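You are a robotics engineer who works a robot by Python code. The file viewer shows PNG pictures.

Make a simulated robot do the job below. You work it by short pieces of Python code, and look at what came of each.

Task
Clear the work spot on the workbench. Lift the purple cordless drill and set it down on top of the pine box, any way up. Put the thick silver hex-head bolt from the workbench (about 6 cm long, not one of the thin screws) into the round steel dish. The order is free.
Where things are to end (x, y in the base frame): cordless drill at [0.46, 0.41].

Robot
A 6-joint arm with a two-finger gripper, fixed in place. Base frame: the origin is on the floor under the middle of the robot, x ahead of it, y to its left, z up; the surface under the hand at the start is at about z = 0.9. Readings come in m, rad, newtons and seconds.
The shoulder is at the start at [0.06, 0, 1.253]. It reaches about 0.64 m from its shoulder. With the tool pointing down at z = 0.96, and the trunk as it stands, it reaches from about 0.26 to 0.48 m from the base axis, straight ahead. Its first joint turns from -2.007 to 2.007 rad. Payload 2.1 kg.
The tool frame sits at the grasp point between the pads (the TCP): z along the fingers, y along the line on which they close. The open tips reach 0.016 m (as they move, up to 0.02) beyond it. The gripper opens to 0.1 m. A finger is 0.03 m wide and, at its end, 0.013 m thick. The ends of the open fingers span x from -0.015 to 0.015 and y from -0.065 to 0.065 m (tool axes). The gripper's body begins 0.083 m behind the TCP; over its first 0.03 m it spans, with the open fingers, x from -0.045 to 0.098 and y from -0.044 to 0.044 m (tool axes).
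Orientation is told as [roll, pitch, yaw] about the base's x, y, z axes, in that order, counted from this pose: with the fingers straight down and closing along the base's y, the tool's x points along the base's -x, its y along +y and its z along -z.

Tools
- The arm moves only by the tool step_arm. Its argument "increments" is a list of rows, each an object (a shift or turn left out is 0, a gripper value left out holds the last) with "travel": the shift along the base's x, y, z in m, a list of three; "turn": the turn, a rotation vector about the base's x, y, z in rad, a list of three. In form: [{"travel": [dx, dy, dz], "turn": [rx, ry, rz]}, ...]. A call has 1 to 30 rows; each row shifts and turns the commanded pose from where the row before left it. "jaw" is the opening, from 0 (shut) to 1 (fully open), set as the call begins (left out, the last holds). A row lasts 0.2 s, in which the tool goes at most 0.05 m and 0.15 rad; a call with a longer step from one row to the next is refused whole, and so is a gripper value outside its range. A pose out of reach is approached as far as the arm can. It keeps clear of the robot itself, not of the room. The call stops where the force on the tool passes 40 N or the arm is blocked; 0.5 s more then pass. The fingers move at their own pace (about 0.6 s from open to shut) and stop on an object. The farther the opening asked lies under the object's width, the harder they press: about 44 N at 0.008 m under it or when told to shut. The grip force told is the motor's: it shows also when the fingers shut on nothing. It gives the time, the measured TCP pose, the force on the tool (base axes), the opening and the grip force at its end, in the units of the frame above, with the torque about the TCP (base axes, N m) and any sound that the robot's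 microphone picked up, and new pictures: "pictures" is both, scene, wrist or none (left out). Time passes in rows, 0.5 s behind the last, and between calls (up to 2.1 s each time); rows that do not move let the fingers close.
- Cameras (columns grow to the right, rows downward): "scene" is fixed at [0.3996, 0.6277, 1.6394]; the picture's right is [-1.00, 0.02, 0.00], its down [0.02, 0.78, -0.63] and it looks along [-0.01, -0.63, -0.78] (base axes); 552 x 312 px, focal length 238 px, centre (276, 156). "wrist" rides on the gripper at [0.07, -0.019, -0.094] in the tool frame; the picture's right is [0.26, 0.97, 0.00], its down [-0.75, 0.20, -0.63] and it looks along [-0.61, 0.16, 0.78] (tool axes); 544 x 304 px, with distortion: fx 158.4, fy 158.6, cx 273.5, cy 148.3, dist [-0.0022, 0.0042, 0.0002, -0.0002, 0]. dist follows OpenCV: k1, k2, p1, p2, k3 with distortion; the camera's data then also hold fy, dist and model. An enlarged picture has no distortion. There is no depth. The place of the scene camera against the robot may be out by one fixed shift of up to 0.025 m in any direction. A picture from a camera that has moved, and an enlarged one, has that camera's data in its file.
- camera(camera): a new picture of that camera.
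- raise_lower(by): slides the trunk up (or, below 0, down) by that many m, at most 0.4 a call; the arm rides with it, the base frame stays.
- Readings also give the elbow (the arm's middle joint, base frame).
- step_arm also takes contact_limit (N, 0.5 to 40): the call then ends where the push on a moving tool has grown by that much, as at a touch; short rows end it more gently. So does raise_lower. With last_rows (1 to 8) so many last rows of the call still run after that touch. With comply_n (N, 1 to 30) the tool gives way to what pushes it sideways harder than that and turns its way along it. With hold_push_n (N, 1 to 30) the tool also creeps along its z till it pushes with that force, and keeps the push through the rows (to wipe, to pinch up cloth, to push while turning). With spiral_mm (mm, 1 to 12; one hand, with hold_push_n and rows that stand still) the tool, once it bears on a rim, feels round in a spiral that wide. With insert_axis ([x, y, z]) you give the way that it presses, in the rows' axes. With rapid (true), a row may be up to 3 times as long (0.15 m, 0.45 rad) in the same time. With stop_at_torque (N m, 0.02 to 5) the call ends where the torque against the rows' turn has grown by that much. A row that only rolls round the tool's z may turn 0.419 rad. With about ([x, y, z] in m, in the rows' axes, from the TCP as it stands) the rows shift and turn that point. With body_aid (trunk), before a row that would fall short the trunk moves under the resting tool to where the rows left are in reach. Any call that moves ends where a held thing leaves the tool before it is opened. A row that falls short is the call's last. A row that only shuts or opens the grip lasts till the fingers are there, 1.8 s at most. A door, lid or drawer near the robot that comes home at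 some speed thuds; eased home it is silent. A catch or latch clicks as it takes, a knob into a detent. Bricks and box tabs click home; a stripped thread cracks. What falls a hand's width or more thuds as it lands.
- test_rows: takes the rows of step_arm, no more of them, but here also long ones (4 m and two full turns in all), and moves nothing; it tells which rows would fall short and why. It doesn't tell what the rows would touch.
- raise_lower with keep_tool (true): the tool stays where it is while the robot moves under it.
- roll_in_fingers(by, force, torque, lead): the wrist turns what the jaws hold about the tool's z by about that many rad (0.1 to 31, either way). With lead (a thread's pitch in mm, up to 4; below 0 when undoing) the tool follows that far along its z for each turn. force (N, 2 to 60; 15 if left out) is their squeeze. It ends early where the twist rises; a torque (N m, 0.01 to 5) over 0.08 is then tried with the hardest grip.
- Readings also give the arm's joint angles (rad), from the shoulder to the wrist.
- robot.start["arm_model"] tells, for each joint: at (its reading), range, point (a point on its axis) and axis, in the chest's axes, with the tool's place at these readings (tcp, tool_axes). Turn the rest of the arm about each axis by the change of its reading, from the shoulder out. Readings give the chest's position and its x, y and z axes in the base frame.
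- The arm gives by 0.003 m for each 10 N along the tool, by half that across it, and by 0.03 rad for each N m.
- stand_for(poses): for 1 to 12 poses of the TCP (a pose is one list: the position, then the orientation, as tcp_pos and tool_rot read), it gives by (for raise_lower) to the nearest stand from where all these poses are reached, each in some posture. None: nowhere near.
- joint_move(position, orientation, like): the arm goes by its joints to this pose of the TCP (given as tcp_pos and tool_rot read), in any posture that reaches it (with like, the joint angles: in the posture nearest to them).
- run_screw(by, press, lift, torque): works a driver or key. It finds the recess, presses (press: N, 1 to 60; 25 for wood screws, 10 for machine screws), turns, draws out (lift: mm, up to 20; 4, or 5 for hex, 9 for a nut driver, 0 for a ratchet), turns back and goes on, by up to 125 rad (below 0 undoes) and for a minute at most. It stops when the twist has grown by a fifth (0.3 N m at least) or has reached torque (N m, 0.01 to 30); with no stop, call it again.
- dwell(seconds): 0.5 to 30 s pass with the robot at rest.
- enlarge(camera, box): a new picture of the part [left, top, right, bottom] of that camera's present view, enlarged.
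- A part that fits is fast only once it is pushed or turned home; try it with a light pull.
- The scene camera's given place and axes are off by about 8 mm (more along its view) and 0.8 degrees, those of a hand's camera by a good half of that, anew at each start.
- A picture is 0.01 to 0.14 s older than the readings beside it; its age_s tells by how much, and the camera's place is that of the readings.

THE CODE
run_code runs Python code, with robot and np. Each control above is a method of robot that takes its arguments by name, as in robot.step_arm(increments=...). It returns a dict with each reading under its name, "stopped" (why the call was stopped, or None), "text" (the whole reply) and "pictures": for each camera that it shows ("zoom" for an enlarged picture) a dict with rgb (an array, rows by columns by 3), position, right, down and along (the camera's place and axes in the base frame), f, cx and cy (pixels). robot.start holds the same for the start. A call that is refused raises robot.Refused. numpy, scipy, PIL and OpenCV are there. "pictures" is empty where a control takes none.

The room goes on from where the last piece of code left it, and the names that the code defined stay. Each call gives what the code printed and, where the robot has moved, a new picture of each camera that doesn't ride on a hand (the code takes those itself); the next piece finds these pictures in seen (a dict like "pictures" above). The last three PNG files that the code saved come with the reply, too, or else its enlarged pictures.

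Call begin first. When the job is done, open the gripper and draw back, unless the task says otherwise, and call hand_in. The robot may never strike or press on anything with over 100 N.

Request:
begin()

```text
The code runs in /workdir/runs/start0.
time_s: 0.0
tcp_pos: [0.1217, 0.2382, 1.3436]
tool_rot: [-0.001, 0.001, 0.001]
wrist_force: [0.3, 0.4, -0.1]
torque: [0.01, 0.03, 0.02]
width: 0.1001
grip_force: 0.1
joint angles: [-1.318, 0.176, 0.0, 1.028, 0.0, 1.937, 1.318]
elbow: [0.0777, 0.0653, 1.463]
trunk travel left (down, up): [-0.888, 0.102]
chest position: [0.0011, 0.0005, 1.2536]
chest axes: [[1.0, 0.0004, 0.0], [-0.0004, 1.0, -0.0002], [0.0, 0.0002, 1.0]]
at 0 s; pictures: scene
```

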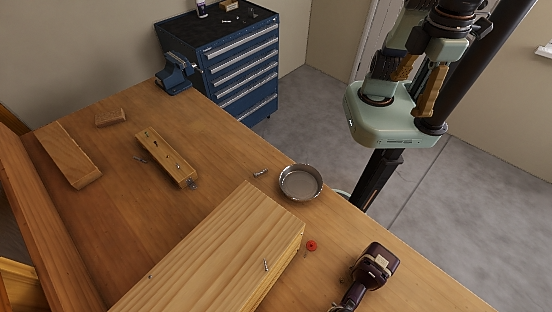

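```python
print(robot.start.keys())
print(robot.start['arm_model'])
from PIL import Image
def save(p,name,scale=1):
    im=Image.fromarray(np.asarray(p['rgb']).astype(np.uint8))
    if scale!=1: im=im.resize((int(im.width*scale),int(im.height*scale)),Image.LANCZOS)
    im.save(name)
r=robot.camera(camera='scene'); sc=r['pictures']['scene']; print({k:v for k,v in sc.items() if k!='rgb'})
save(sc,'s.png',2.5)
r=robot.camera(camera='wrist'); w=r['pictures']['wrist']; print({k:v for k,v in w.items() if k!='rgb'})
save(w,'w.png',2.5)
r=robot.enlarge(camera='scene',box=[230,140,440,312]); z=r['pictures']['zoom']; print({k:v for k,v in z.items() if k!='rgb'}, z['rgb'].shape)
save(z,'z.png')
```

```text
dict_keys(['stopped', 'text', 'time_s', 'tcp_pos', 'tool_rot', 'wrist_force', 'torque', 'width', 'grip_force', 'joint angles', 'elbow', 'trunk travel left (down, up)', 'chest position', 'chest axes', 'pictures', 'arm_model'])
{'at': [-1.31842, 0.17645, 0.0, 1.0273, 0.0, 1.93784, 1.31807], 'range': [[-1.95477, 1.95477], [-0.31416, 2.70526], [0.0, 0.0], [0.03491, 2.56563], [-2.86234, 2.86234], [-2.00713, 2.00713], [-3.00197, 3.00197]], 'point': [[0.06, -0.0003, -0.1], [0.06, -0.0003, 0.0], [0.0629, 0.0108, 0.0645], [0.077, 0.0653, 0.2098], [0.0893, 0.1132, 0.261], [0.1213, 0.2371, 0.3102], [0.1213, 0.2371, 0.2402]], 'axis': [[0.0, 0.0002, -1.0], [-0.9683, 0.2496, 0.0001], [0.0, 0.0, 0.0], [-0.9683, 0.2496, 0.0001], [0.233, 0.9038, 0.3591], [-0.9683, 0.2496, 0.0], [0.0, 0.0002, -1.0]], 'slides': [False, False, False, False, False, False, False], 'tcp': [0.1213, 0.2372, 0.0902], 'tool_axes': [[-1.0, -0.0004, 0.0], [-0.0004, 1.0, 0.0002], [0.0, 0.0002, -1.0]]}
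{'position': array([0.3996, 0.6277, 1.6394]), 'right': array([-0.9998,  0.0198,  0.    ]), 'down': array([ 0.0153,  0.777 , -0.6293]), 'along': array([-0.0124, -0.6292, -0.7771]), 'f': 237.6, 'cx': 276.0, 'cy': 156.0, 'age_s': 0.044}
{'position': array([0.0514, 0.2184, 1.4366]), 'right': array([-2.598e-01,  9.657e-01,  4.000e-04]), 'down': array([0.7496, 0.2015, 0.6305]), 'along': array([ 0.6087,  0.1642, -0.7761]), 'f': 158.4, 'cx': 273.5, 'cy': 148.3, 'fy': 158.6, 'dist': array([-0.0022,  0.0042,  0.0002, -0.0002,  0.    ]), 'model': 'radial', 'age_s': 0.034}
{'position': array([0.3996, 0.6277, 1.6394]), 'right': array([-0.9998,  0.0198,  0.    ]), 'down': array([ 0.0153,  0.777 , -0.6293]), 'along': array([-0.0124, -0.6292, -0.7771]), 'f': 430.9, 'cx': 169.0, 'cy': 29.0, 'age_s': 0.044} (312, 552, 3)
at 0 s; pictures: s.png, w.png, z.png
```

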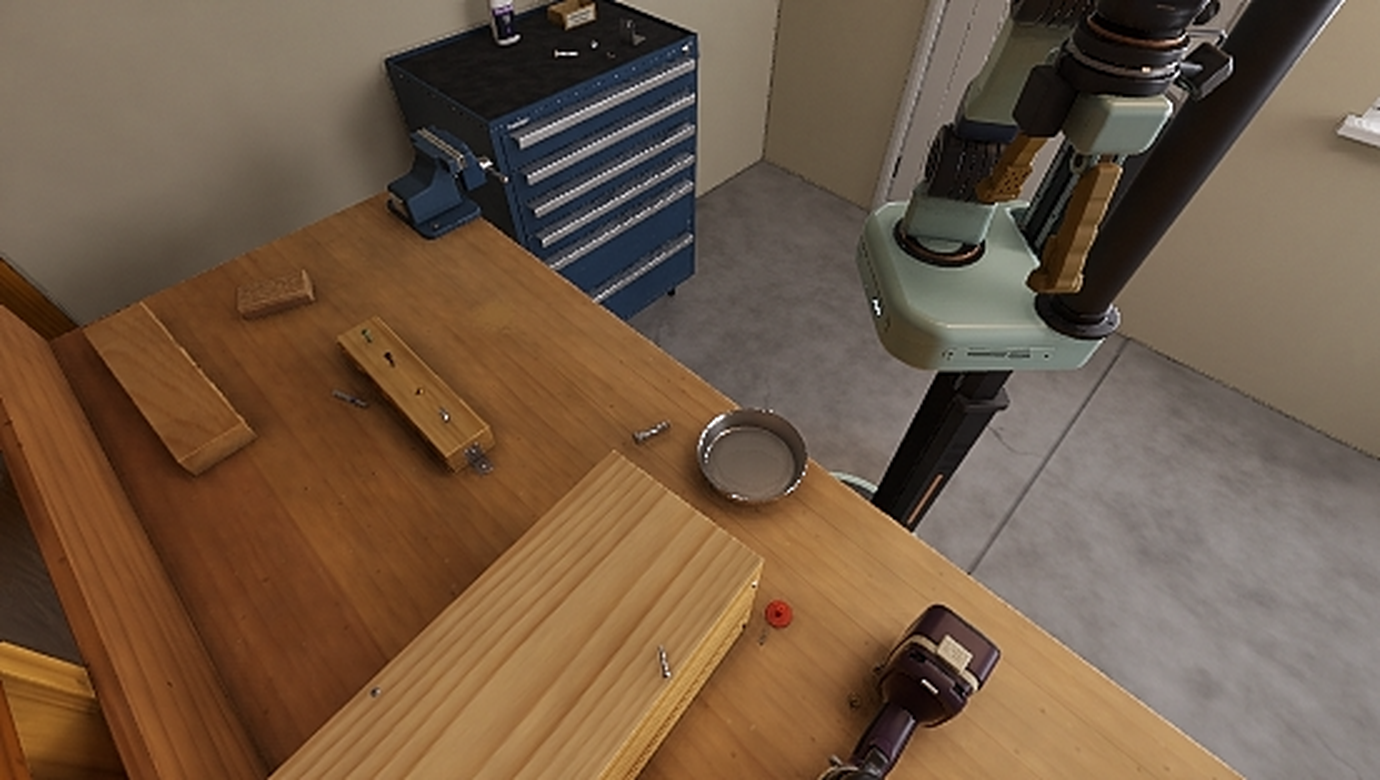

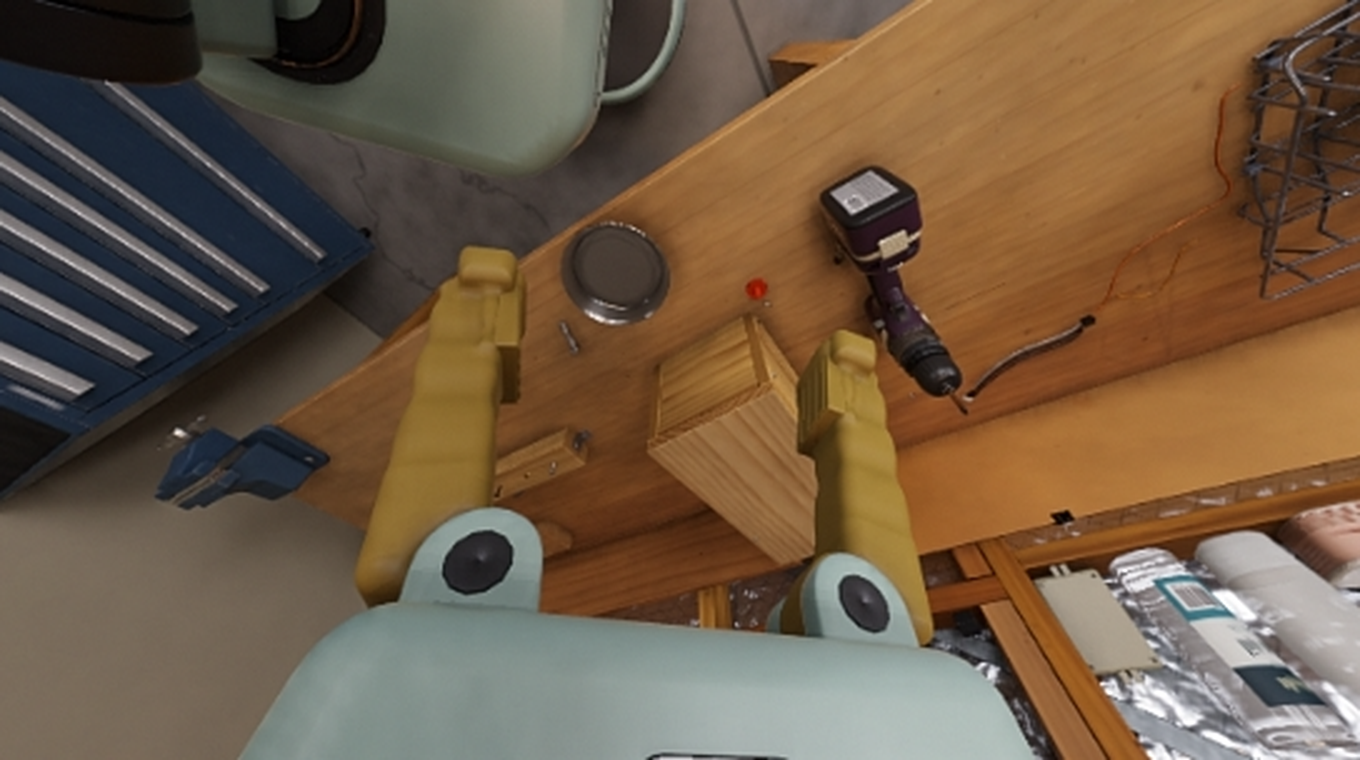

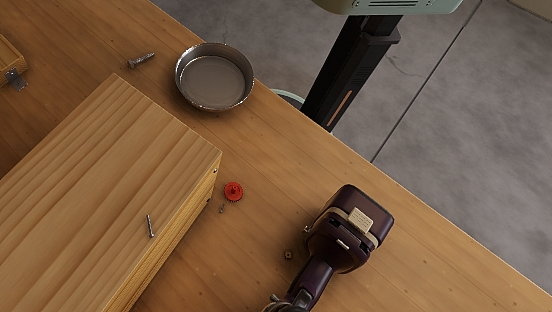

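```python
import cv2
from scipy.spatial.transform import Rotation as Rot
def ray(p,u,v):
    x=(u-p['cx'])/p['f']; y=(v-p['cy'])/p.get('fy',p['f'])
    if 'dist' in p and p['dist'] is not None:
        K=np.array([[p['f'],0,p['cx']],[0,p.get('fy',p['f']),p['cy']],[0,0,1]])
        x,y=cv2.undistortPoints(np.array([[[u,v]]],float),K,np.array(p['dist'],float))[0,0]
    d=np.array(p['along'])+x*np.array(p['right'])+y*np.array(p['down'])
    return np.array(p['position']),d/np.linalg.norm(d)
def onz(p,u,v,z):
    o,d=ray(p,u,v); return o+d*(z-o[2])/d[2]
def proj(p,X):
    q=np.array(X)-np.array(p['position'])
    a=q@np.array(p['along'])
    return np.array([p['cx']+p['f']*(q@np.array(p['right']))/a, p['cy']+p.get('fy',p['f'])*(q@np.array(p['down']))/a])
def tri(obs):
    A=np.zeros((3,3));b=np.zeros(3);rs=[]
    for p,u,v in obs:
        o,d=ray(p,u,v);M=np.eye(3)-np.outer(d,d);A+=M;b+=M@o;rs.append((o,M))
    X=np.linalg.solve(A,b)
    return X,[round(float(np.linalg.norm(M@(X-o))),4) for o,M in rs]
def zoom(cam,box,name,scale=2):
    z=robot.enlarge(camera=cam,box=[int(b) for b in box])['pictures']['zoom']; save(z,name,scale); return z
np.set_printoptions(precision=4,suppress=True)
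sc0=sc; w0=w
z1=zoom('wrist',[290,55,450,175],'a.png')
z2=zoom('scene',[235,150,335,207],'b.png')
z3=zoom('scene',[290,232,430,312],'c.png')
for n,(u,v) in dict(dish=(300,183),bolt=(261,173),gear=(311.5,245.5),batt=(380,255)).items(): print(n,onz(sc,u,v,0.9))
for n,(u,v) in dict(dish=(246,108),bolt=(228,135),gear=(302.5,115.5),batt=(348,90)).items(): print(n,onz(w,u,v,0.9))
print(tri([(sc,311.5,245.5),(w,302.5,115.5)]))
print(tri([(sc,261,173),(w,228,135)]))
print(tri([(sc,246.5,180.5),(w,259.5,179)]))
print(tri([(sc,305.5,223.5),(w,307,153)]))
```

```text
dish [0.3023 0.1581 0.9   ]
bolt [0.4462 0.1107 0.9   ]
gear [0.2858 0.3845 0.9   ]
batt [0.084  0.4166 0.9   ]
dish [0.3169 0.1871 0.9   ]
bolt [0.453  0.1342 0.9   ]
gear [0.2918 0.3956 0.9   ]
batt [0.1636 0.5084 0.9   ]
(array([0.2868, 0.3901, 0.9137]), [0.0016, 0.0016])
(array([0.4413, 0.1332, 0.9231]), [0.0061, 0.0061])
(array([0.4689, 0.2763, 1.0919]), [0.0072, 0.0072])
(array([0.3217, 0.3924, 1.0829]), [0.0015, 0.0015])
at 0 s; pictures: a.png, b.png, c.png
```

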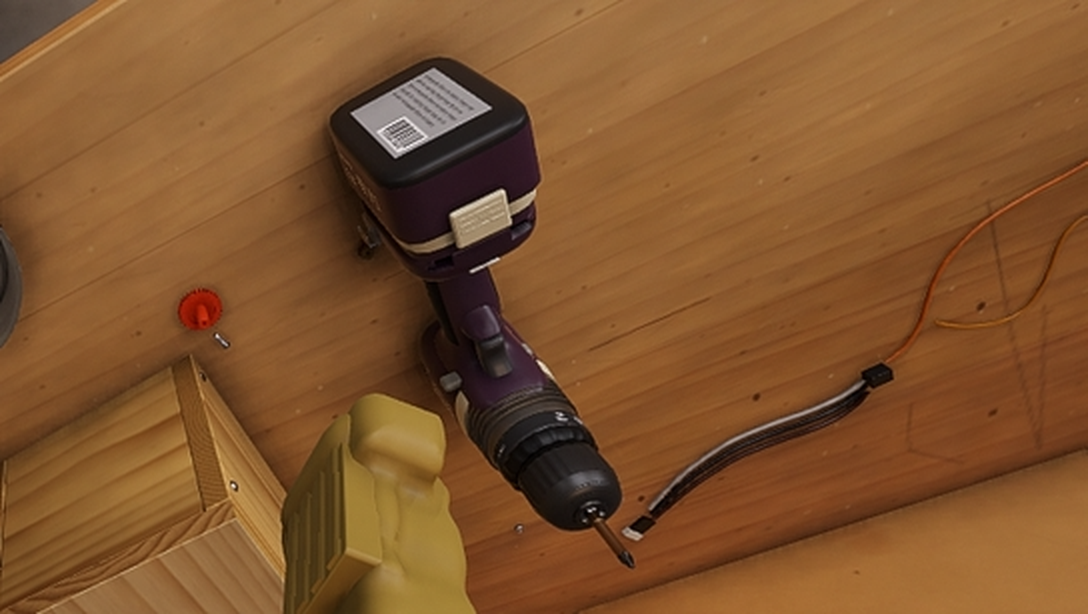

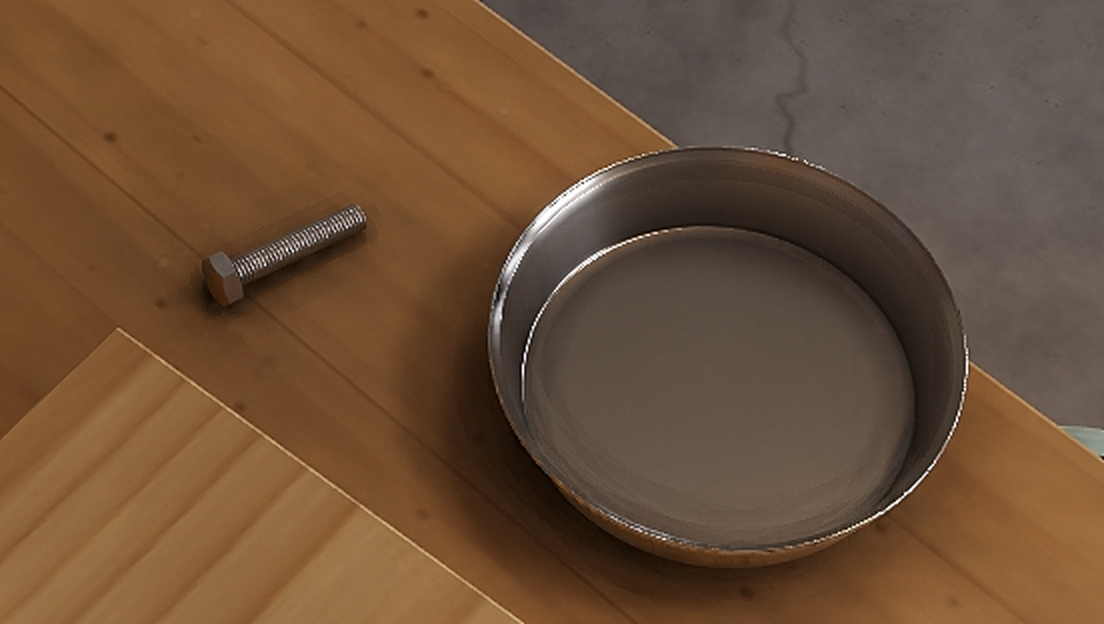

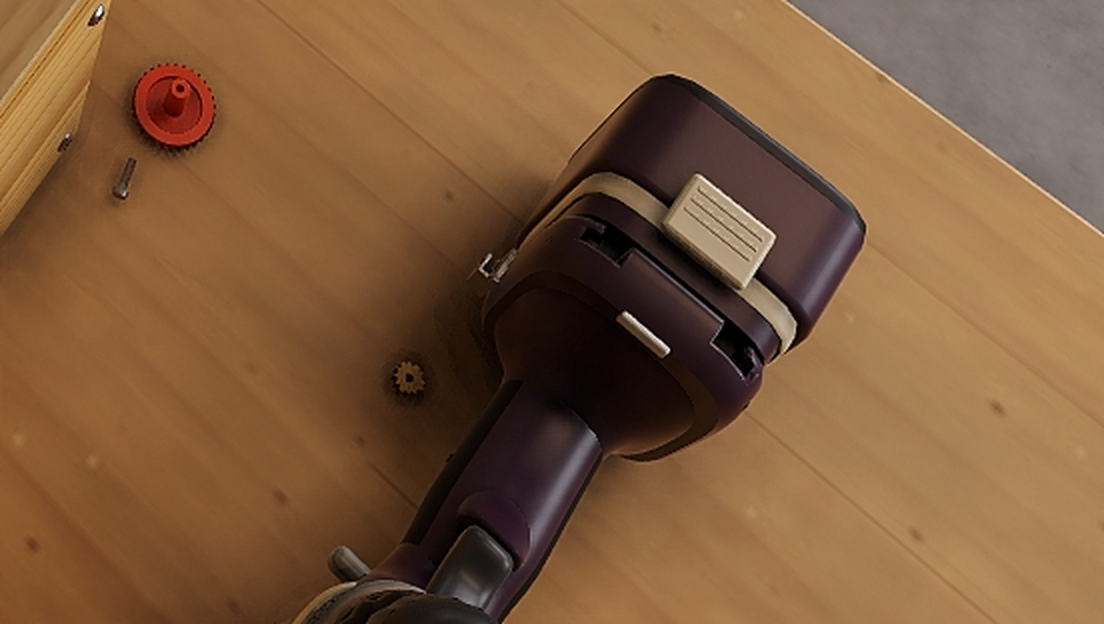

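```python
R0=np.diag([-1.,1,-1])
def RofE(e): return Rot.from_euler('xyz',e).as_matrix()@R0
def EofR(R): return Rot.from_matrix(R@R0.T).as_euler('xyz')
last={}
def upd(r):
    global last
    if 'tcp_pos' in r: last=r
    return r
last=robot.start
def pose(): return np.array(last['tcp_pos'],float),RofE(last['tool_rot'])
def rows_to(P,R,p0=None,Rr=None,ds=0.03,da=0.1,nmin=1):
    if p0 is None: p0,Rr=pose()
    d=np.array(P,float)-p0; rv=Rot.from_matrix(R@Rr.T).as_rotvec()
    n=int(max(nmin,np.ceil(np.linalg.norm(d)/ds),np.ceil(np.linalg.norm(rv)/da)))
    return [dict(travel=(d/n).tolist(),turn=(rv/n).tolist()) for _ in range(n)]
def show(r):
    print({k:r.get(k) for k in ['stopped','tcp_pos','tool_rot','wrist_force','torque','width','grip_force','joint angles','chest position']})
def go(P,R=None,ds=0.03,da=0.1,verbose=True,**kw):
    if R is None: R=pose()[1]
    rows=rows_to(P,R,ds=ds,da=da)
    for i in range(0,len(rows),30):
        r=upd(robot.step_arm(increments=rows[i:i+30],**kw))
        if r['stopped']: break
    if verbose: show(r)
    return r
def wr(name=None,scale=2.5):
    p=robot.camera(camera='wrist')['pictures']['wrist']
    if name: save(p,name,scale)
    return p
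T1=([0.13,0.30,1.32],RofE([0,0,1.0]))
print(robot.test_rows(increments=rows_to(*T1))['text'])
r=go(*T1)
print(r['text'])
w1=wr('w.png')
```

```text
every row is in reach
{'stopped': None, 'tcp_pos': [0.1298, 0.2988, 1.3197], 'tool_rot': [-0.001, 0.001, 0.999], 'wrist_force': [0.4, 0.0, 0.7], 'torque': [0.03, 0.01, 0.05], 'width': 0.1001, 'grip_force': 0.0, 'joint angles': [-1.342, 0.541, 0.0, 0.585, 0.0, 2.018, 0.34], 'chest position': [0.0011, 0.0005, 1.2536]}
time_s: 2.6
tcp_pos: [0.1298, 0.2988, 1.3197]
tool_rot: [-0.001, 0.001, 0.999]
wrist_force: [0.4, 0.0, 0.7]
torque: [0.03, 0.01, 0.05]
width: 0.1001
grip_force: 0.0
joint angles: [-1.342, 0.541, 0.0, 0.585, 0.0, 2.018, 0.34]
elbow: [0.0908, 0.1364, 1.4278]
joints allow a turn about the tool's z of: [2.618, -3.316]
trunk travel left (down, up): [-0.888, 0.102]
chest position: [0.0011, 0.0005, 1.2536]
chest axes: [[1.0, 0.0, 0.0], [0.0, 1.0, -0.0002], [0.0, 0.0002, 1.0]]
at 3 s; pictures: scene, w.png
```

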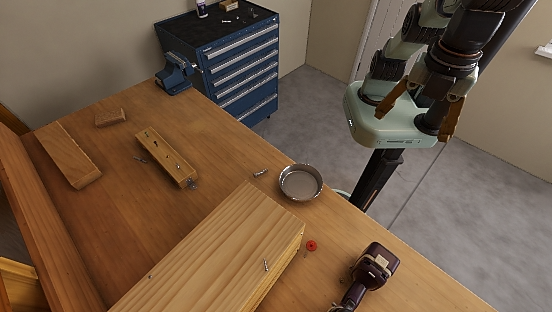

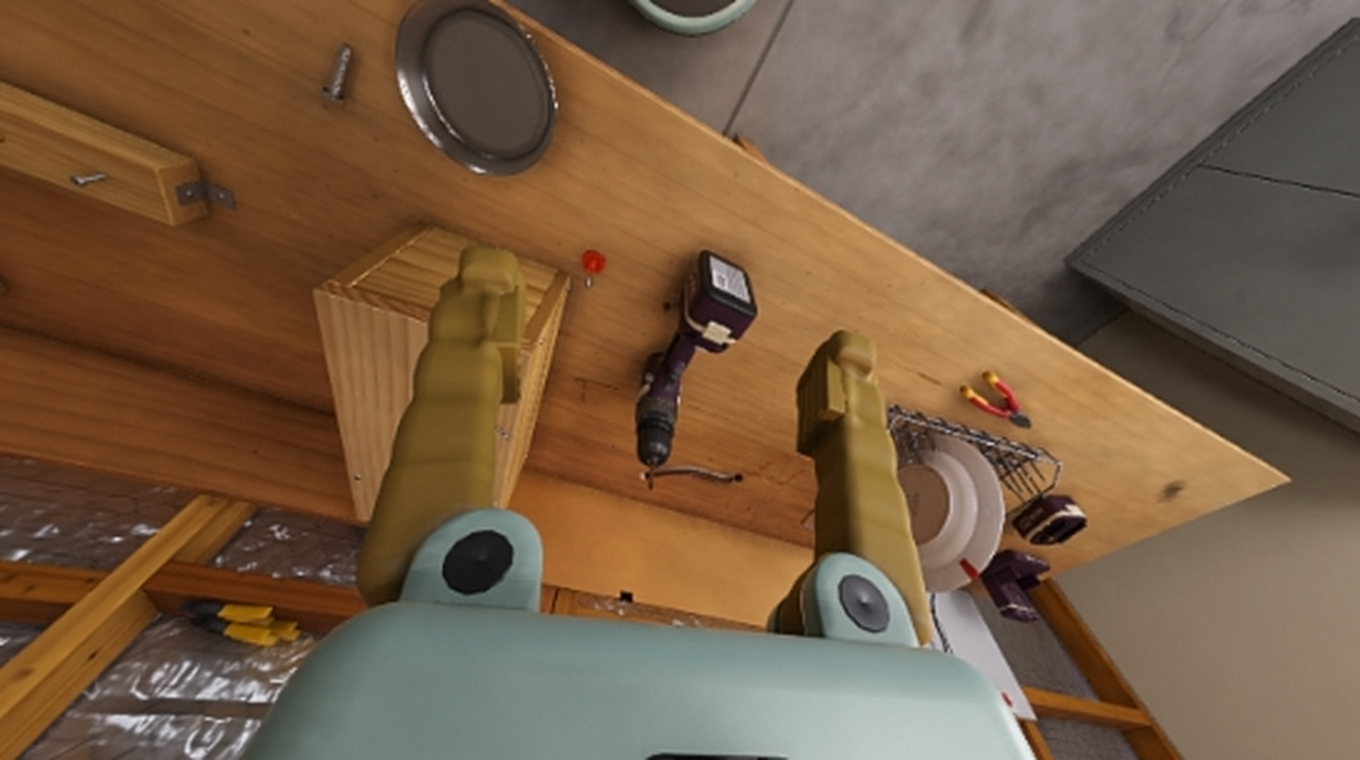

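```python
zA=zoom('wrist',[205,95,350,205],'a.png')
zB=zoom('wrist',[360,180,460,260],'b.png')
zC=zoom('wrist',[100,0,240,80],'c.png')
for z in (zA,zB,zC): print(z['rgb'].shape,z['f'],z['cx'],z['cy'],z['along'])
```

```text
(307, 544, 3) 442.7 260.6 148.8 [ 0.1898  0.5983 -0.7785]
(307, 544, 3) 608.9 -250.9 -121.1 [ 0.1898  0.5983 -0.7785]
(307, 544, 3) 608.2 667.3 567.8 [ 0.1898  0.5983 -0.7785]
at 3 s; pictures: a.png, b.png, c.png
```

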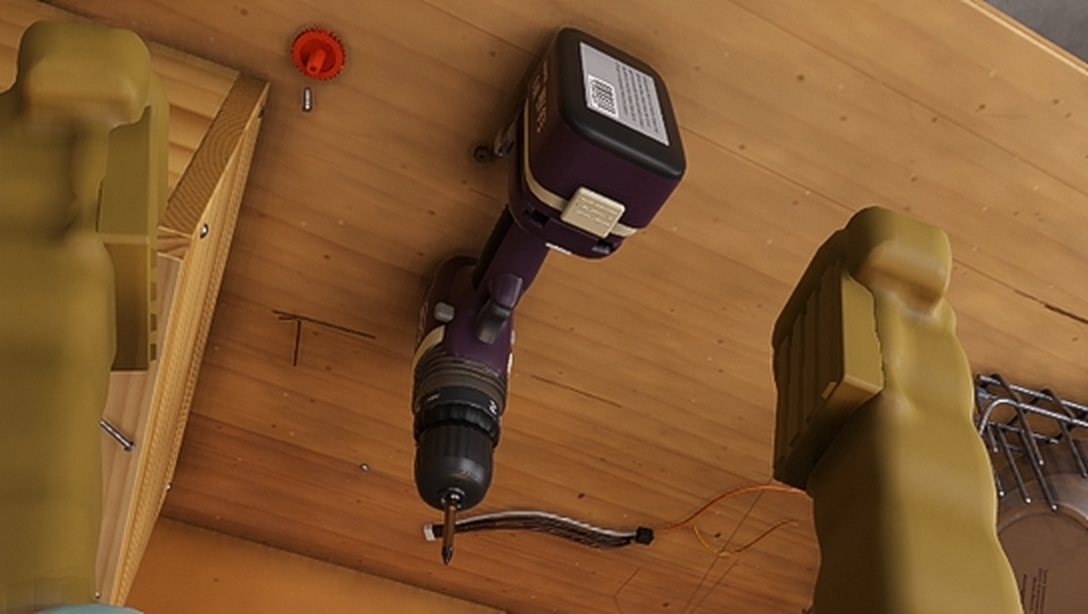

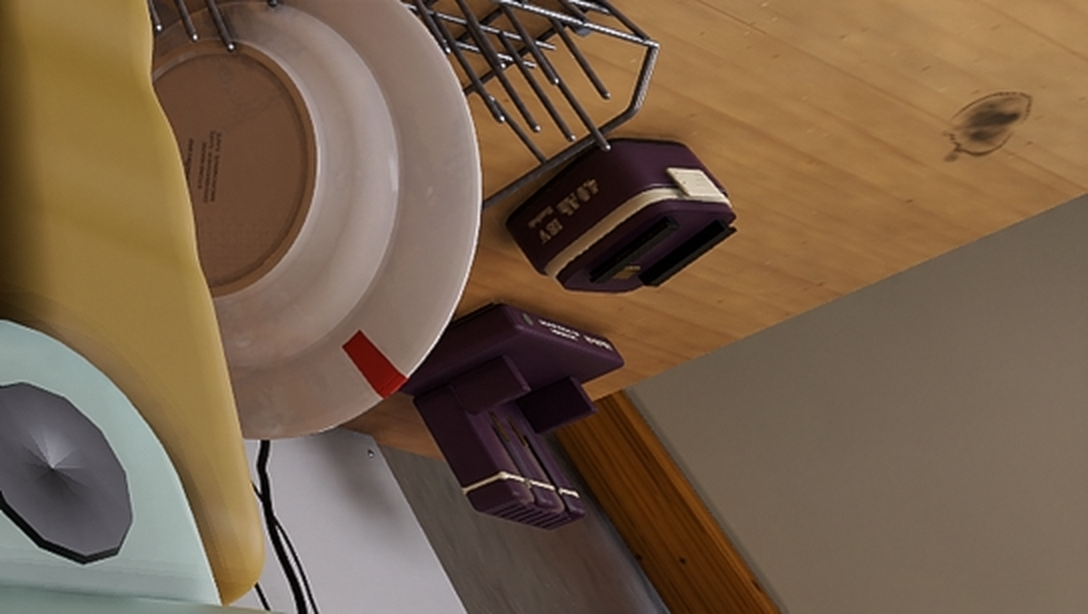

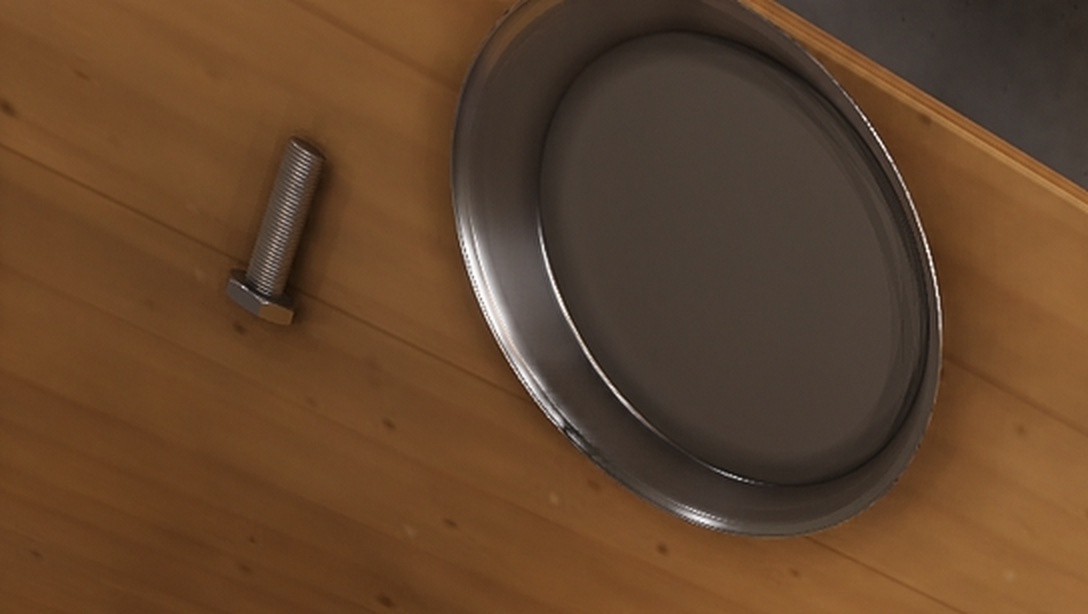

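```python
def T2(*obs): return tri([(p,u/2,v/2) for p,u,v in obs])
print('tip',T2((z1,632,566),(zA,446,563)))
print('chuckfront',T2((z1,591,510),(zA,452,497)))
print('btn1',T2((z1,450,213),(zA,579,187)),T2((z1,450,213),(zA,579,187),(z3,697,173)))
print('btn2',T2((z1,504,189),(zA,625,205)),T2((z1,504,189),(zA,625,205),(z3,776,236)))
print('led',T2((z1,485,265),(zA,558,248)),T2((z1,485,265),(zA,558,248),(z3,643,334)))
print('rev',T2((z1,449,383),(zA,443,312)),T2((z1,449,383),(zA,443,312),(z3,340,557)))
print('gear',T2((z1,200,308),(zA,318,53)),T2((z1,200,308),(zA,318,53),(z3,174,106)))
for a,b in [((349,115),(580,42)),((434,68),(650,72)),((492,108),(669,146)),((395,158),(592,111))]:
    print('label',T2((z1,*a),(zA,*b)))
print('bolt tip',T2((z2,362,215),(zC,307,148)))
print('bolt head',T2((z2,218,280),(zC,258,305)))
print(onz(zC,307/2,148/2,0.906),onz(zC,258/2,305/2,0.909))
print(onz(z2,362/2,215/2,0.906),onz(z2,218/2,280/2,0.909))
```

```text
tip (array([0.2567, 0.5754, 1.1519]), [0.0026, 0.0026])
chuckfront (array([0.2587, 0.581 , 1.1061]), [0.0029, 0.0029])
btn1 (array([0.1518, 0.463 , 1.024 ]), [0.0032, 0.0032]) (array([0.1482, 0.4539, 1.0401]), [0.0035, 0.0034, 0.0017])
btn2 (array([0.1317, 0.4765, 1.032 ]), [0.0023, 0.0023]) (array([0.1298, 0.4724, 1.0396]), [0.0028, 0.0024, 0.0023])
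led (array([0.1731, 0.499 , 1.021 ]), [0.0029, 0.0029]) (array([0.1716, 0.4963, 1.0255]), [0.0031, 0.0028, 0.0012])
rev (array([0.2563, 0.5392, 0.9983]), [0.0032, 0.0032]) (array([0.2625, 0.5487, 0.9848]), [0.003, 0.0037, 0.0016])
gear (array([0.2957, 0.4025, 0.8899]), [0.0035, 0.0035]) (array([0.2861, 0.3925, 0.9168]), [0.0037, 0.0043, 0.0031])
label (array([0.1365, 0.4253, 0.9359]), [0.0036, 0.0036])
label (array([0.1032, 0.4685, 0.9121]), [0.0015, 0.0015])
label (array([0.1031, 0.4633, 1.0074]), [0.0033, 0.0033])
label (array([0.1342, 0.4214, 1.0259]), [0.0045, 0.0045])
bolt tip (array([0.4156, 0.1252, 0.9302]), [0.0078, 0.0078])
bolt head (array([0.4623, 0.1524, 0.9325]), [0.0081, 0.0081])
[0.4239 0.1262 0.906 ] [0.4718 0.1548 0.909 ]
[0.4209 0.0999 0.906 ] [0.4695 0.1282 0.909 ]
at 3 s; pictures: none, as the robot has not moved
```

```python
import time,pickle
views=[]
def grab(tag):
    p=robot.camera(camera='wrist')['pictures']['wrist']
    tiles=[]
    for b in [[0,0,272,152],[272,0,544,152],[0,130,272,282],[272,130,544,282]]:
        tiles.append(robot.enlarge(camera='wrist',box=b)['pictures']['zoom'])
    v=dict(tag=tag,full=p,tiles=tiles,pose=pose()); views.append(v); return v
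def zoom_at(cam,p,X,half,name=None,scale=2):
    u,v=proj(p,X); W,H=(544,304) if cam=='wrist' else (552,312)
    hw=half; hh=half*H/W
    u=np.clip(u,hw,W-hw); v=np.clip(v,hh,H-hh)
    z=robot.enlarge(camera=cam,box=[int(u-hw),int(v-hh),int(u+hw),int(v+hh)])['pictures']['zoom']
    if name: save(z,name,scale)
    return z
t=time.time(); v=grab('v1'); v['drill']=zA; print(time.time()-t)
for T in [([0.04,0.40,1.24],RofE([0,0,0.3])),([0.25,0.36,1.25],RofE([0,0,2.0])),([0.0,0.40,1.22],RofE([0,0,0.0]))]:
    print(robot.test_rows(increments=rows_to(*T))['text'])
r=go([0.03,0.41,1.24],RofE([0,0,0.35]))
v=grab('v2'); save(v['full'],'w.png',2.5)
v['drill']=zoom_at('wrist',v['full'],[0.19,0.51,1.02],100,'a.png')
```

```text
3.0328333377838135
would fall short: row 4, 5, 6, 7 (row 4: joint 5 at its end (1 is at the shoulder); short by 0.023 m and 0.105 rad; the last pose is in reach with the trunk moved by 0.1 m; with body_aid the robot looks for a place from which the rows are in reach)
would fall short: row 4, 6, 8, 9, 10, 11 (row 4: joint 5 at its end (1 is at the shoulder); short by 0.014 m and 0.087 rad; the last pose is in reach with the trunk moved by 0.1 m; with body_aid the robot looks for a place from which the rows are in reach)
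would fall short: row 7, 8, 9, 10 (row 7: the arm is stretched; short by 0.01 m and 0.052 rad; the last pose is in reach with the trunk moved by 0.1 m; with body_aid the robot looks for a place from which the rows are in reach)
{'stopped': None, 'tcp_pos': [0.0937, 0.3376, 1.2896], 'tool_rot': [0.01, -0.002, 0.766], 'wrist_force': [0.3, -0.9, -0.5], 'torque': [0.03, 0.06, -0.02], 'width': 0.1001, 'grip_force': 0.0, 'joint angles': [-1.471, 0.723, 0.0, 0.414, 0.003, 1.998, 0.707], 'chest position': [0.0013, 0.0003, 1.2536]}
at 4 s; pictures: scene, w.png, a.png
```

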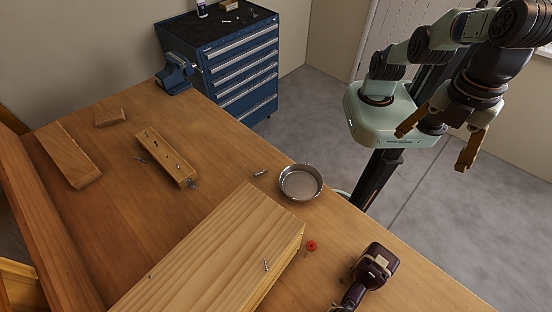

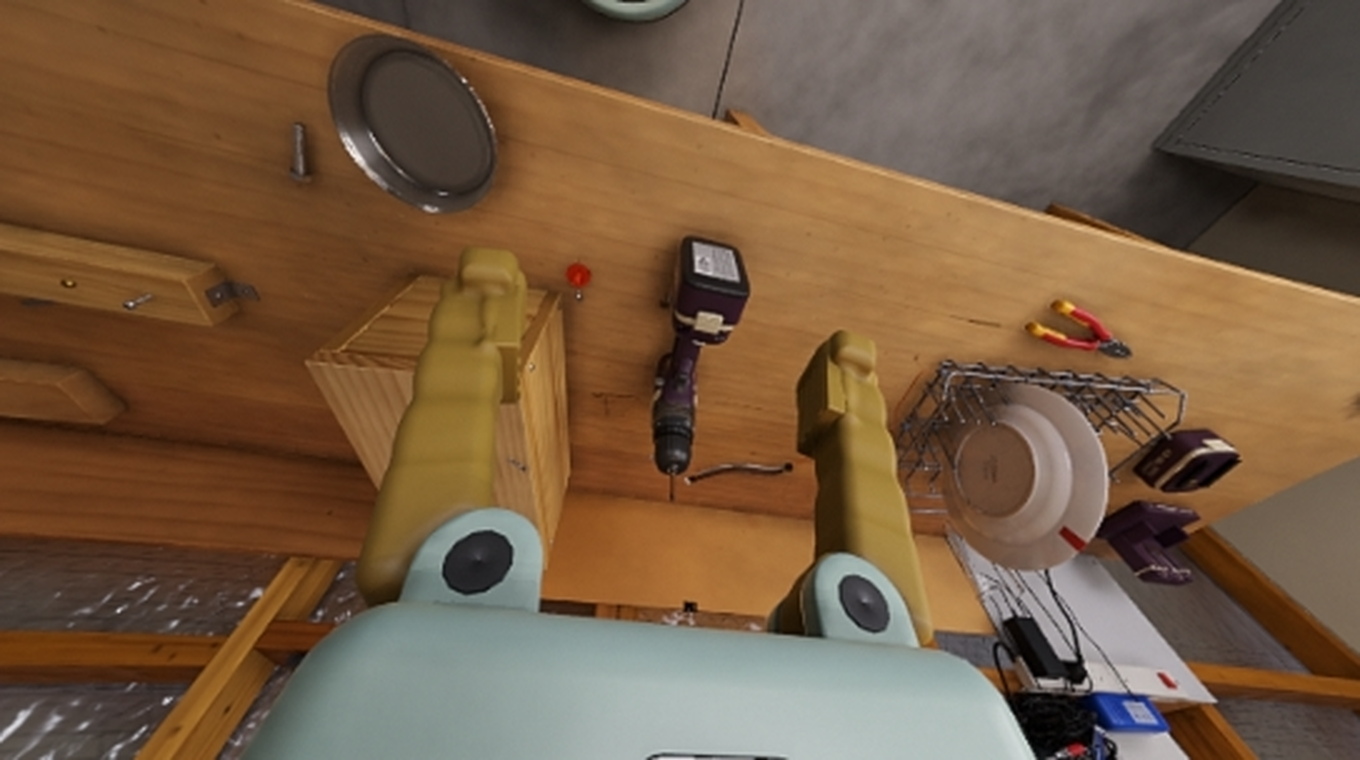

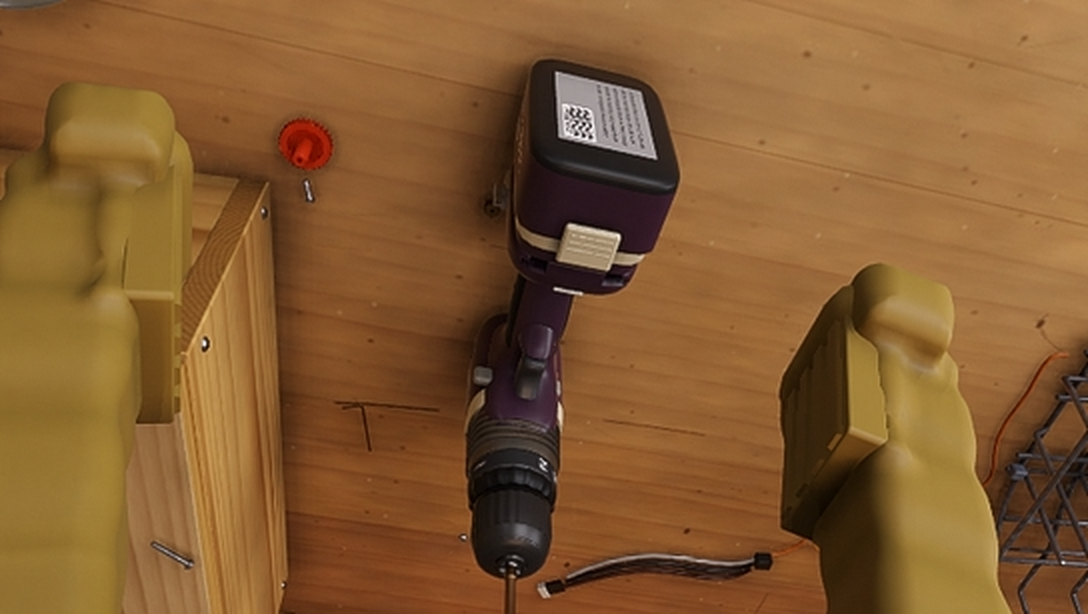

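```python
AM=robot.start['arm_model']
from scipy.optimize import least_squares
q0=np.array(AM['at']); JP=np.array(AM['point']); JA=np.array(AM['axis']); JR=np.array(AM['range'])
IDX=[0,1,3,4,5,6]
for i in IDX: JA[i]/=np.linalg.norm(JA[i])
TA=np.array(AM['tool_axes']).T
def fk(q,cz=None,pts=False):
    if cz is None: cz=last['chest position'][2]
    R=np.eye(3);t=np.array([0.0011,0.0005,cz]);P=[]
    for i in IDX:
        P.append(R@JP[i]+t)
        Ri=Rot.from_rotvec(JA[i]*(q[i]-q0[i])).as_matrix()
        t=t+R@(JP[i]-Ri@JP[i]); R=R@Ri
    p=R@np.array(AM['tcp'])+t
    return (p,R@TA,np.array(P)) if pts else (p,R@TA)
def ik(P,R,qi=None,cz=None,margin=0.0):
    qi=np.array(last['joint angles'] if qi is None else qi,float)
    lo=JR[IDX,0]+margin;hi=JR[IDX,1]-margin
    def f(x):
        q=np.zeros(7);q[IDX]=x;p,Rr=fk(q,cz)
        return np.r_[p-P,0.2*Rot.from_matrix(Rr@R.T).as_rotvec()]
    s=least_squares(f,np.clip(qi[IDX],lo+1e-4,hi-1e-4),bounds=(lo,hi))
    q=np.zeros(7);q[IDX]=s.x
    return q,float(np.linalg.norm(s.fun))
p,R=fk(last['joint angles']);print(p,EofR(R),last['tcp_pos'],last['tool_rot'])
def toolR(head,tilt,roll=0.):
    # fingers lean outward by tilt toward heading head; roll about tool z (0: camera on the robot's side)
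    return Rot.from_euler('z',head).as_matrix()@Rot.from_euler('y',-tilt).as_matrix()@R0@Rot.from_euler('z',roll).as_matrix()
D=np.deg2rad
def camdir(R): return R@np.array([-0.61,0.16,0.78])
def campos(P,R): return np.array(P)+R@np.array([0.07,-0.019,-0.094])
for P,a in [([-0.05,0.55,1.2],(102,45,100)),([0.0,0.58,1.18],(96,55,110)),([0.38,0.45,1.25],(55,45,-110)),([0.2,0.55,1.3],(75,50,170)),([0.2,0.55,1.3],(75,50,-170))]:
    R=toolR(*D(a)); q,e=ik(np.array(P),R,[-D(a[0]),1.2,0,0.5,0,0.8,D(a[2])]); print(P,a,q,round(e,4),campos(P,R),camdir(R))
```

```text
[0.0943 0.3374 1.2896] [ 0.0065 -0.0034  0.7653] [0.0937, 0.3376, 1.2896] [0.01, -0.002, 0.766]
[-0.05, 0.55, 1.2] (102, 45, 100) [-1.7664  1.0214  0.      0.6317  0.015   0.7034  1.7243] 0.0 [-0.1059  0.4654  1.2618] [ 0.4925  0.7059 -0.515 ]
[0.0, 0.58, 1.18] (96, 55, 110) [-1.676   1.0232  0.      0.8714 -0.0021  0.2873  1.9222] 0.0 [-0.0642  0.4993  1.2389] [ 0.5612  0.6678 -0.4951]
[0.38, 0.45, 1.25] (55, 45, -110) [-0.952   1.0335  0.      0.3559  0.0066  0.9669 -1.9292] 0.0 [0.4074 0.3858 1.346 ] [-0.254   0.5413 -0.8054]
[0.2, 0.55, 1.3] (75, 50, 170) [-1.3295  1.0034  0.      0.2839 -0.0192  0.9415  2.991 ] 0.0116 [0.1625 0.5292 1.4107] [ 0.3138  0.1532 -0.9403]
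[0.2, 0.55, 1.3] (75, 50, -170) [-1.3295  1.0034  0.      0.2839 -0.0192  0.9415 -2.9432] 0.0116 [0.187  0.527  1.4158] [ 0.1     0.1736 -0.9828]
at 4 s; pictures: none, as the robot has not moved
```

```python
print('rack',onz(views[-1]['full'],378,146,1.0),onz(views[-1]['full'],378,146,0.9))
def sgo(P,R=None,ds=0.03,da=0.1,**kw):
    if R is None: R=pose()[1]
    rows=rows_to(P,R,ds=ds,da=da)
    t=robot.test_rows(increments=rows_to(P,R,ds=max(ds,0.03),da=max(da,0.1))[:30])['text']
    if 'every row' not in t:
        print('NOT MOVED:',t); return None
    return go(P,R,ds=ds,da=da,**kw)
r=sgo([0.0,0.48,1.28],toolR(*D([97,35,60])))
if r:
    v=grab('v3'); v['drill']=zoom_at('wrist',v['full'],[0.19,0.51,1.02],100,'a.png')
    r=sgo([-0.04,0.56,1.22],toolR(*D([100,45,140])))
    if r:
        v=grab('v4'); save(v['full'],'w.png',2.5)
        v['drill']=zoom_at('wrist',v['full'],[0.19,0.51,1.02],110,'b.png')
```

```text
rack [-0.0641  0.7072  1.    ] [-0.0956  0.8199  0.9   ]
{'stopped': None, 'tcp_pos': [-0.002, 0.4797, 1.2803], 'tool_rot': [0.536, -0.293, 0.565], 'wrist_force': [0.5, 0.4, -0.9], 'torque': [0.01, 0.02, -0.02], 'width': 0.1001, 'grip_force': 0.1, 'joint angles': [-1.703, 0.698, 0.0, 0.723, -0.012, 1.117, 1.058], 'chest position': [0.0012, 0.0008, 1.2536]}
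NOT MOVED: would fall short: row 13 (row 13: the arm is stretched; short by 0.005 m and 0.052 rad; the last pose is in reach with the trunk moved by 0.05 m; with body_aid the robot looks for a place from which the rows are in reach)
at 6 s; pictures: scene, a.png
```

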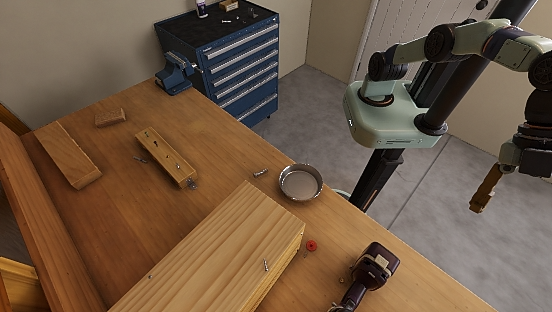

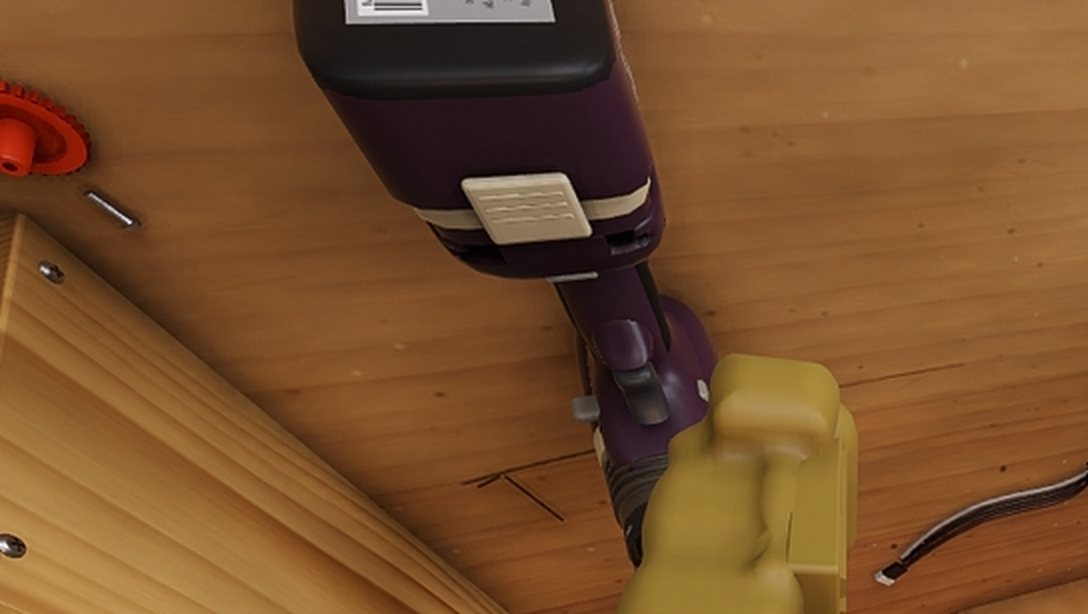

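```python
r=sgo([-0.03,0.565,1.22],toolR(*D([99,52,140])))
if r:
    v=grab('v4'); save(v['full'],'w.png',2.5)
    v['drill']=zoom_at('wrist',v['full'],[0.19,0.51,1.02],130,'b.png')
```

```text
{'stopped': None, 'tcp_pos': [-0.0282, 0.5649, 1.2188], 'tool_rot': [0.687, 0.649, -0.483], 'wrist_force': [-0.4, 0.3, -0.5], 'torque': [0.03, -0.01, -0.01], 'width': 0.1001, 'grip_force': 0.0, 'joint angles': [-1.73, 0.949, 0.0, 0.775, -0.009, 0.51, 2.456], 'chest position': [0.001, 0.0006, 1.2536]}
at 9 s; pictures: scene, w.png, b.png
```

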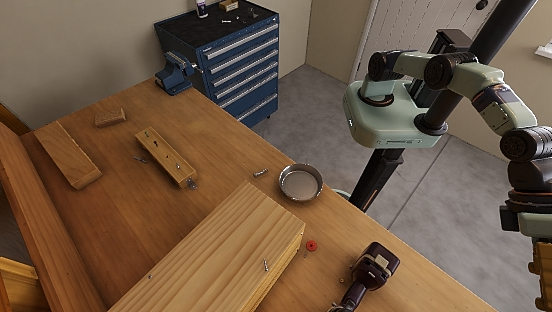

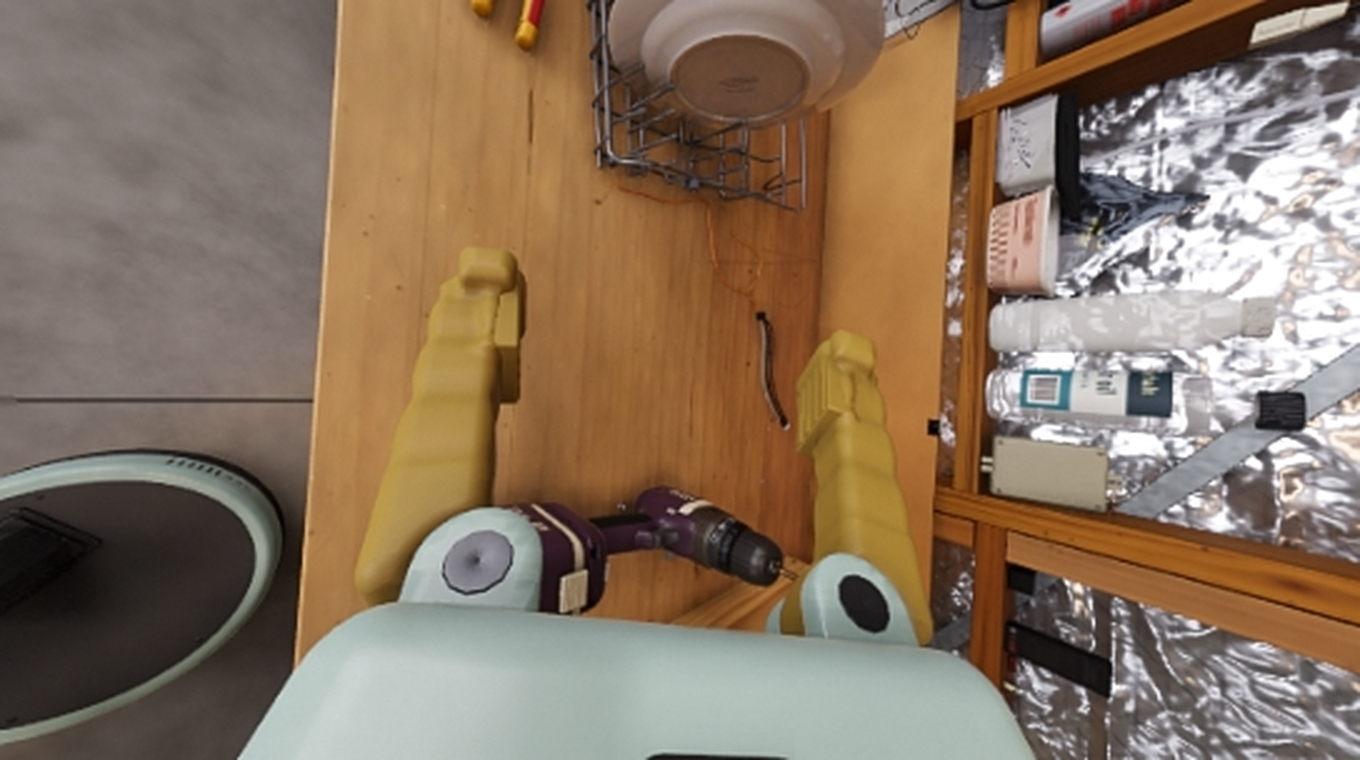

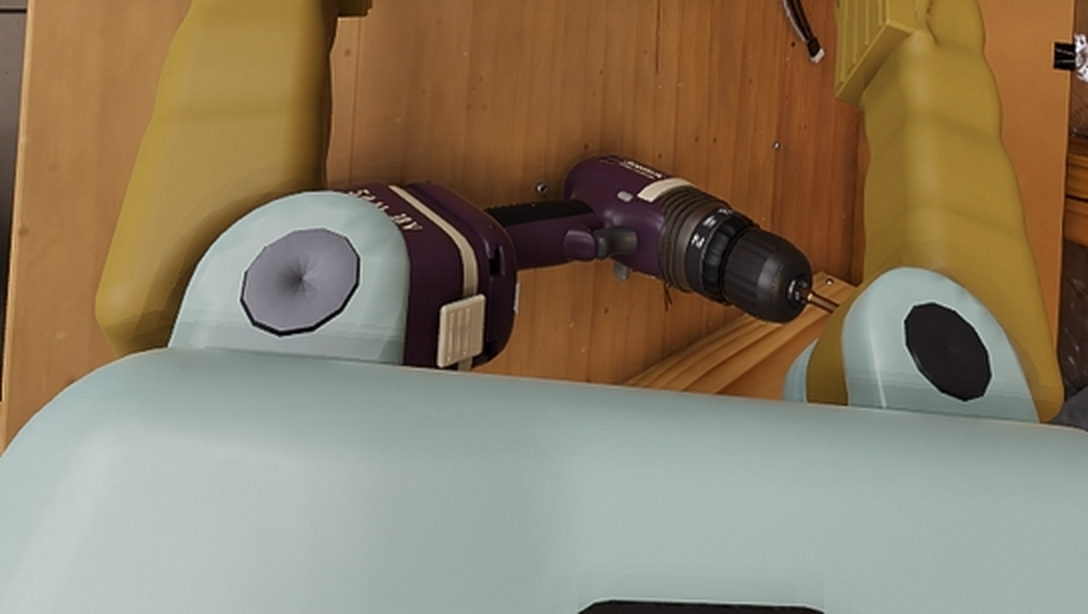

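```python
r=sgo([-0.03,0.565,1.17],toolR(*D([99,52,65])))
if r:
    v=grab('v5'); save(v['full'],'w.png',2.5)
    v['drill']=zoom_at('wrist',v['full'],[0.19,0.51,1.02],140,'b.png')
    print(v['full']['position'])
```

```text
{'stopped': None, 'tcp_pos': [-0.0312, 0.5655, 1.1688], 'tool_rot': [0.861, -0.343, 0.436], 'wrist_force': [-0.1, 0.1, 0.6], 'torque': [0.02, 0.03, 0.01], 'width': 0.1001, 'grip_force': 0.0, 'joint angles': [-1.731, 0.993, 0.0, 0.932, -0.016, 0.304, 1.15], 'chest position': [0.0009, 0.0007, 1.2536]}
[-0.069   0.4551  1.19  ]
at 13 s; pictures: scene, w.png, b.png
```

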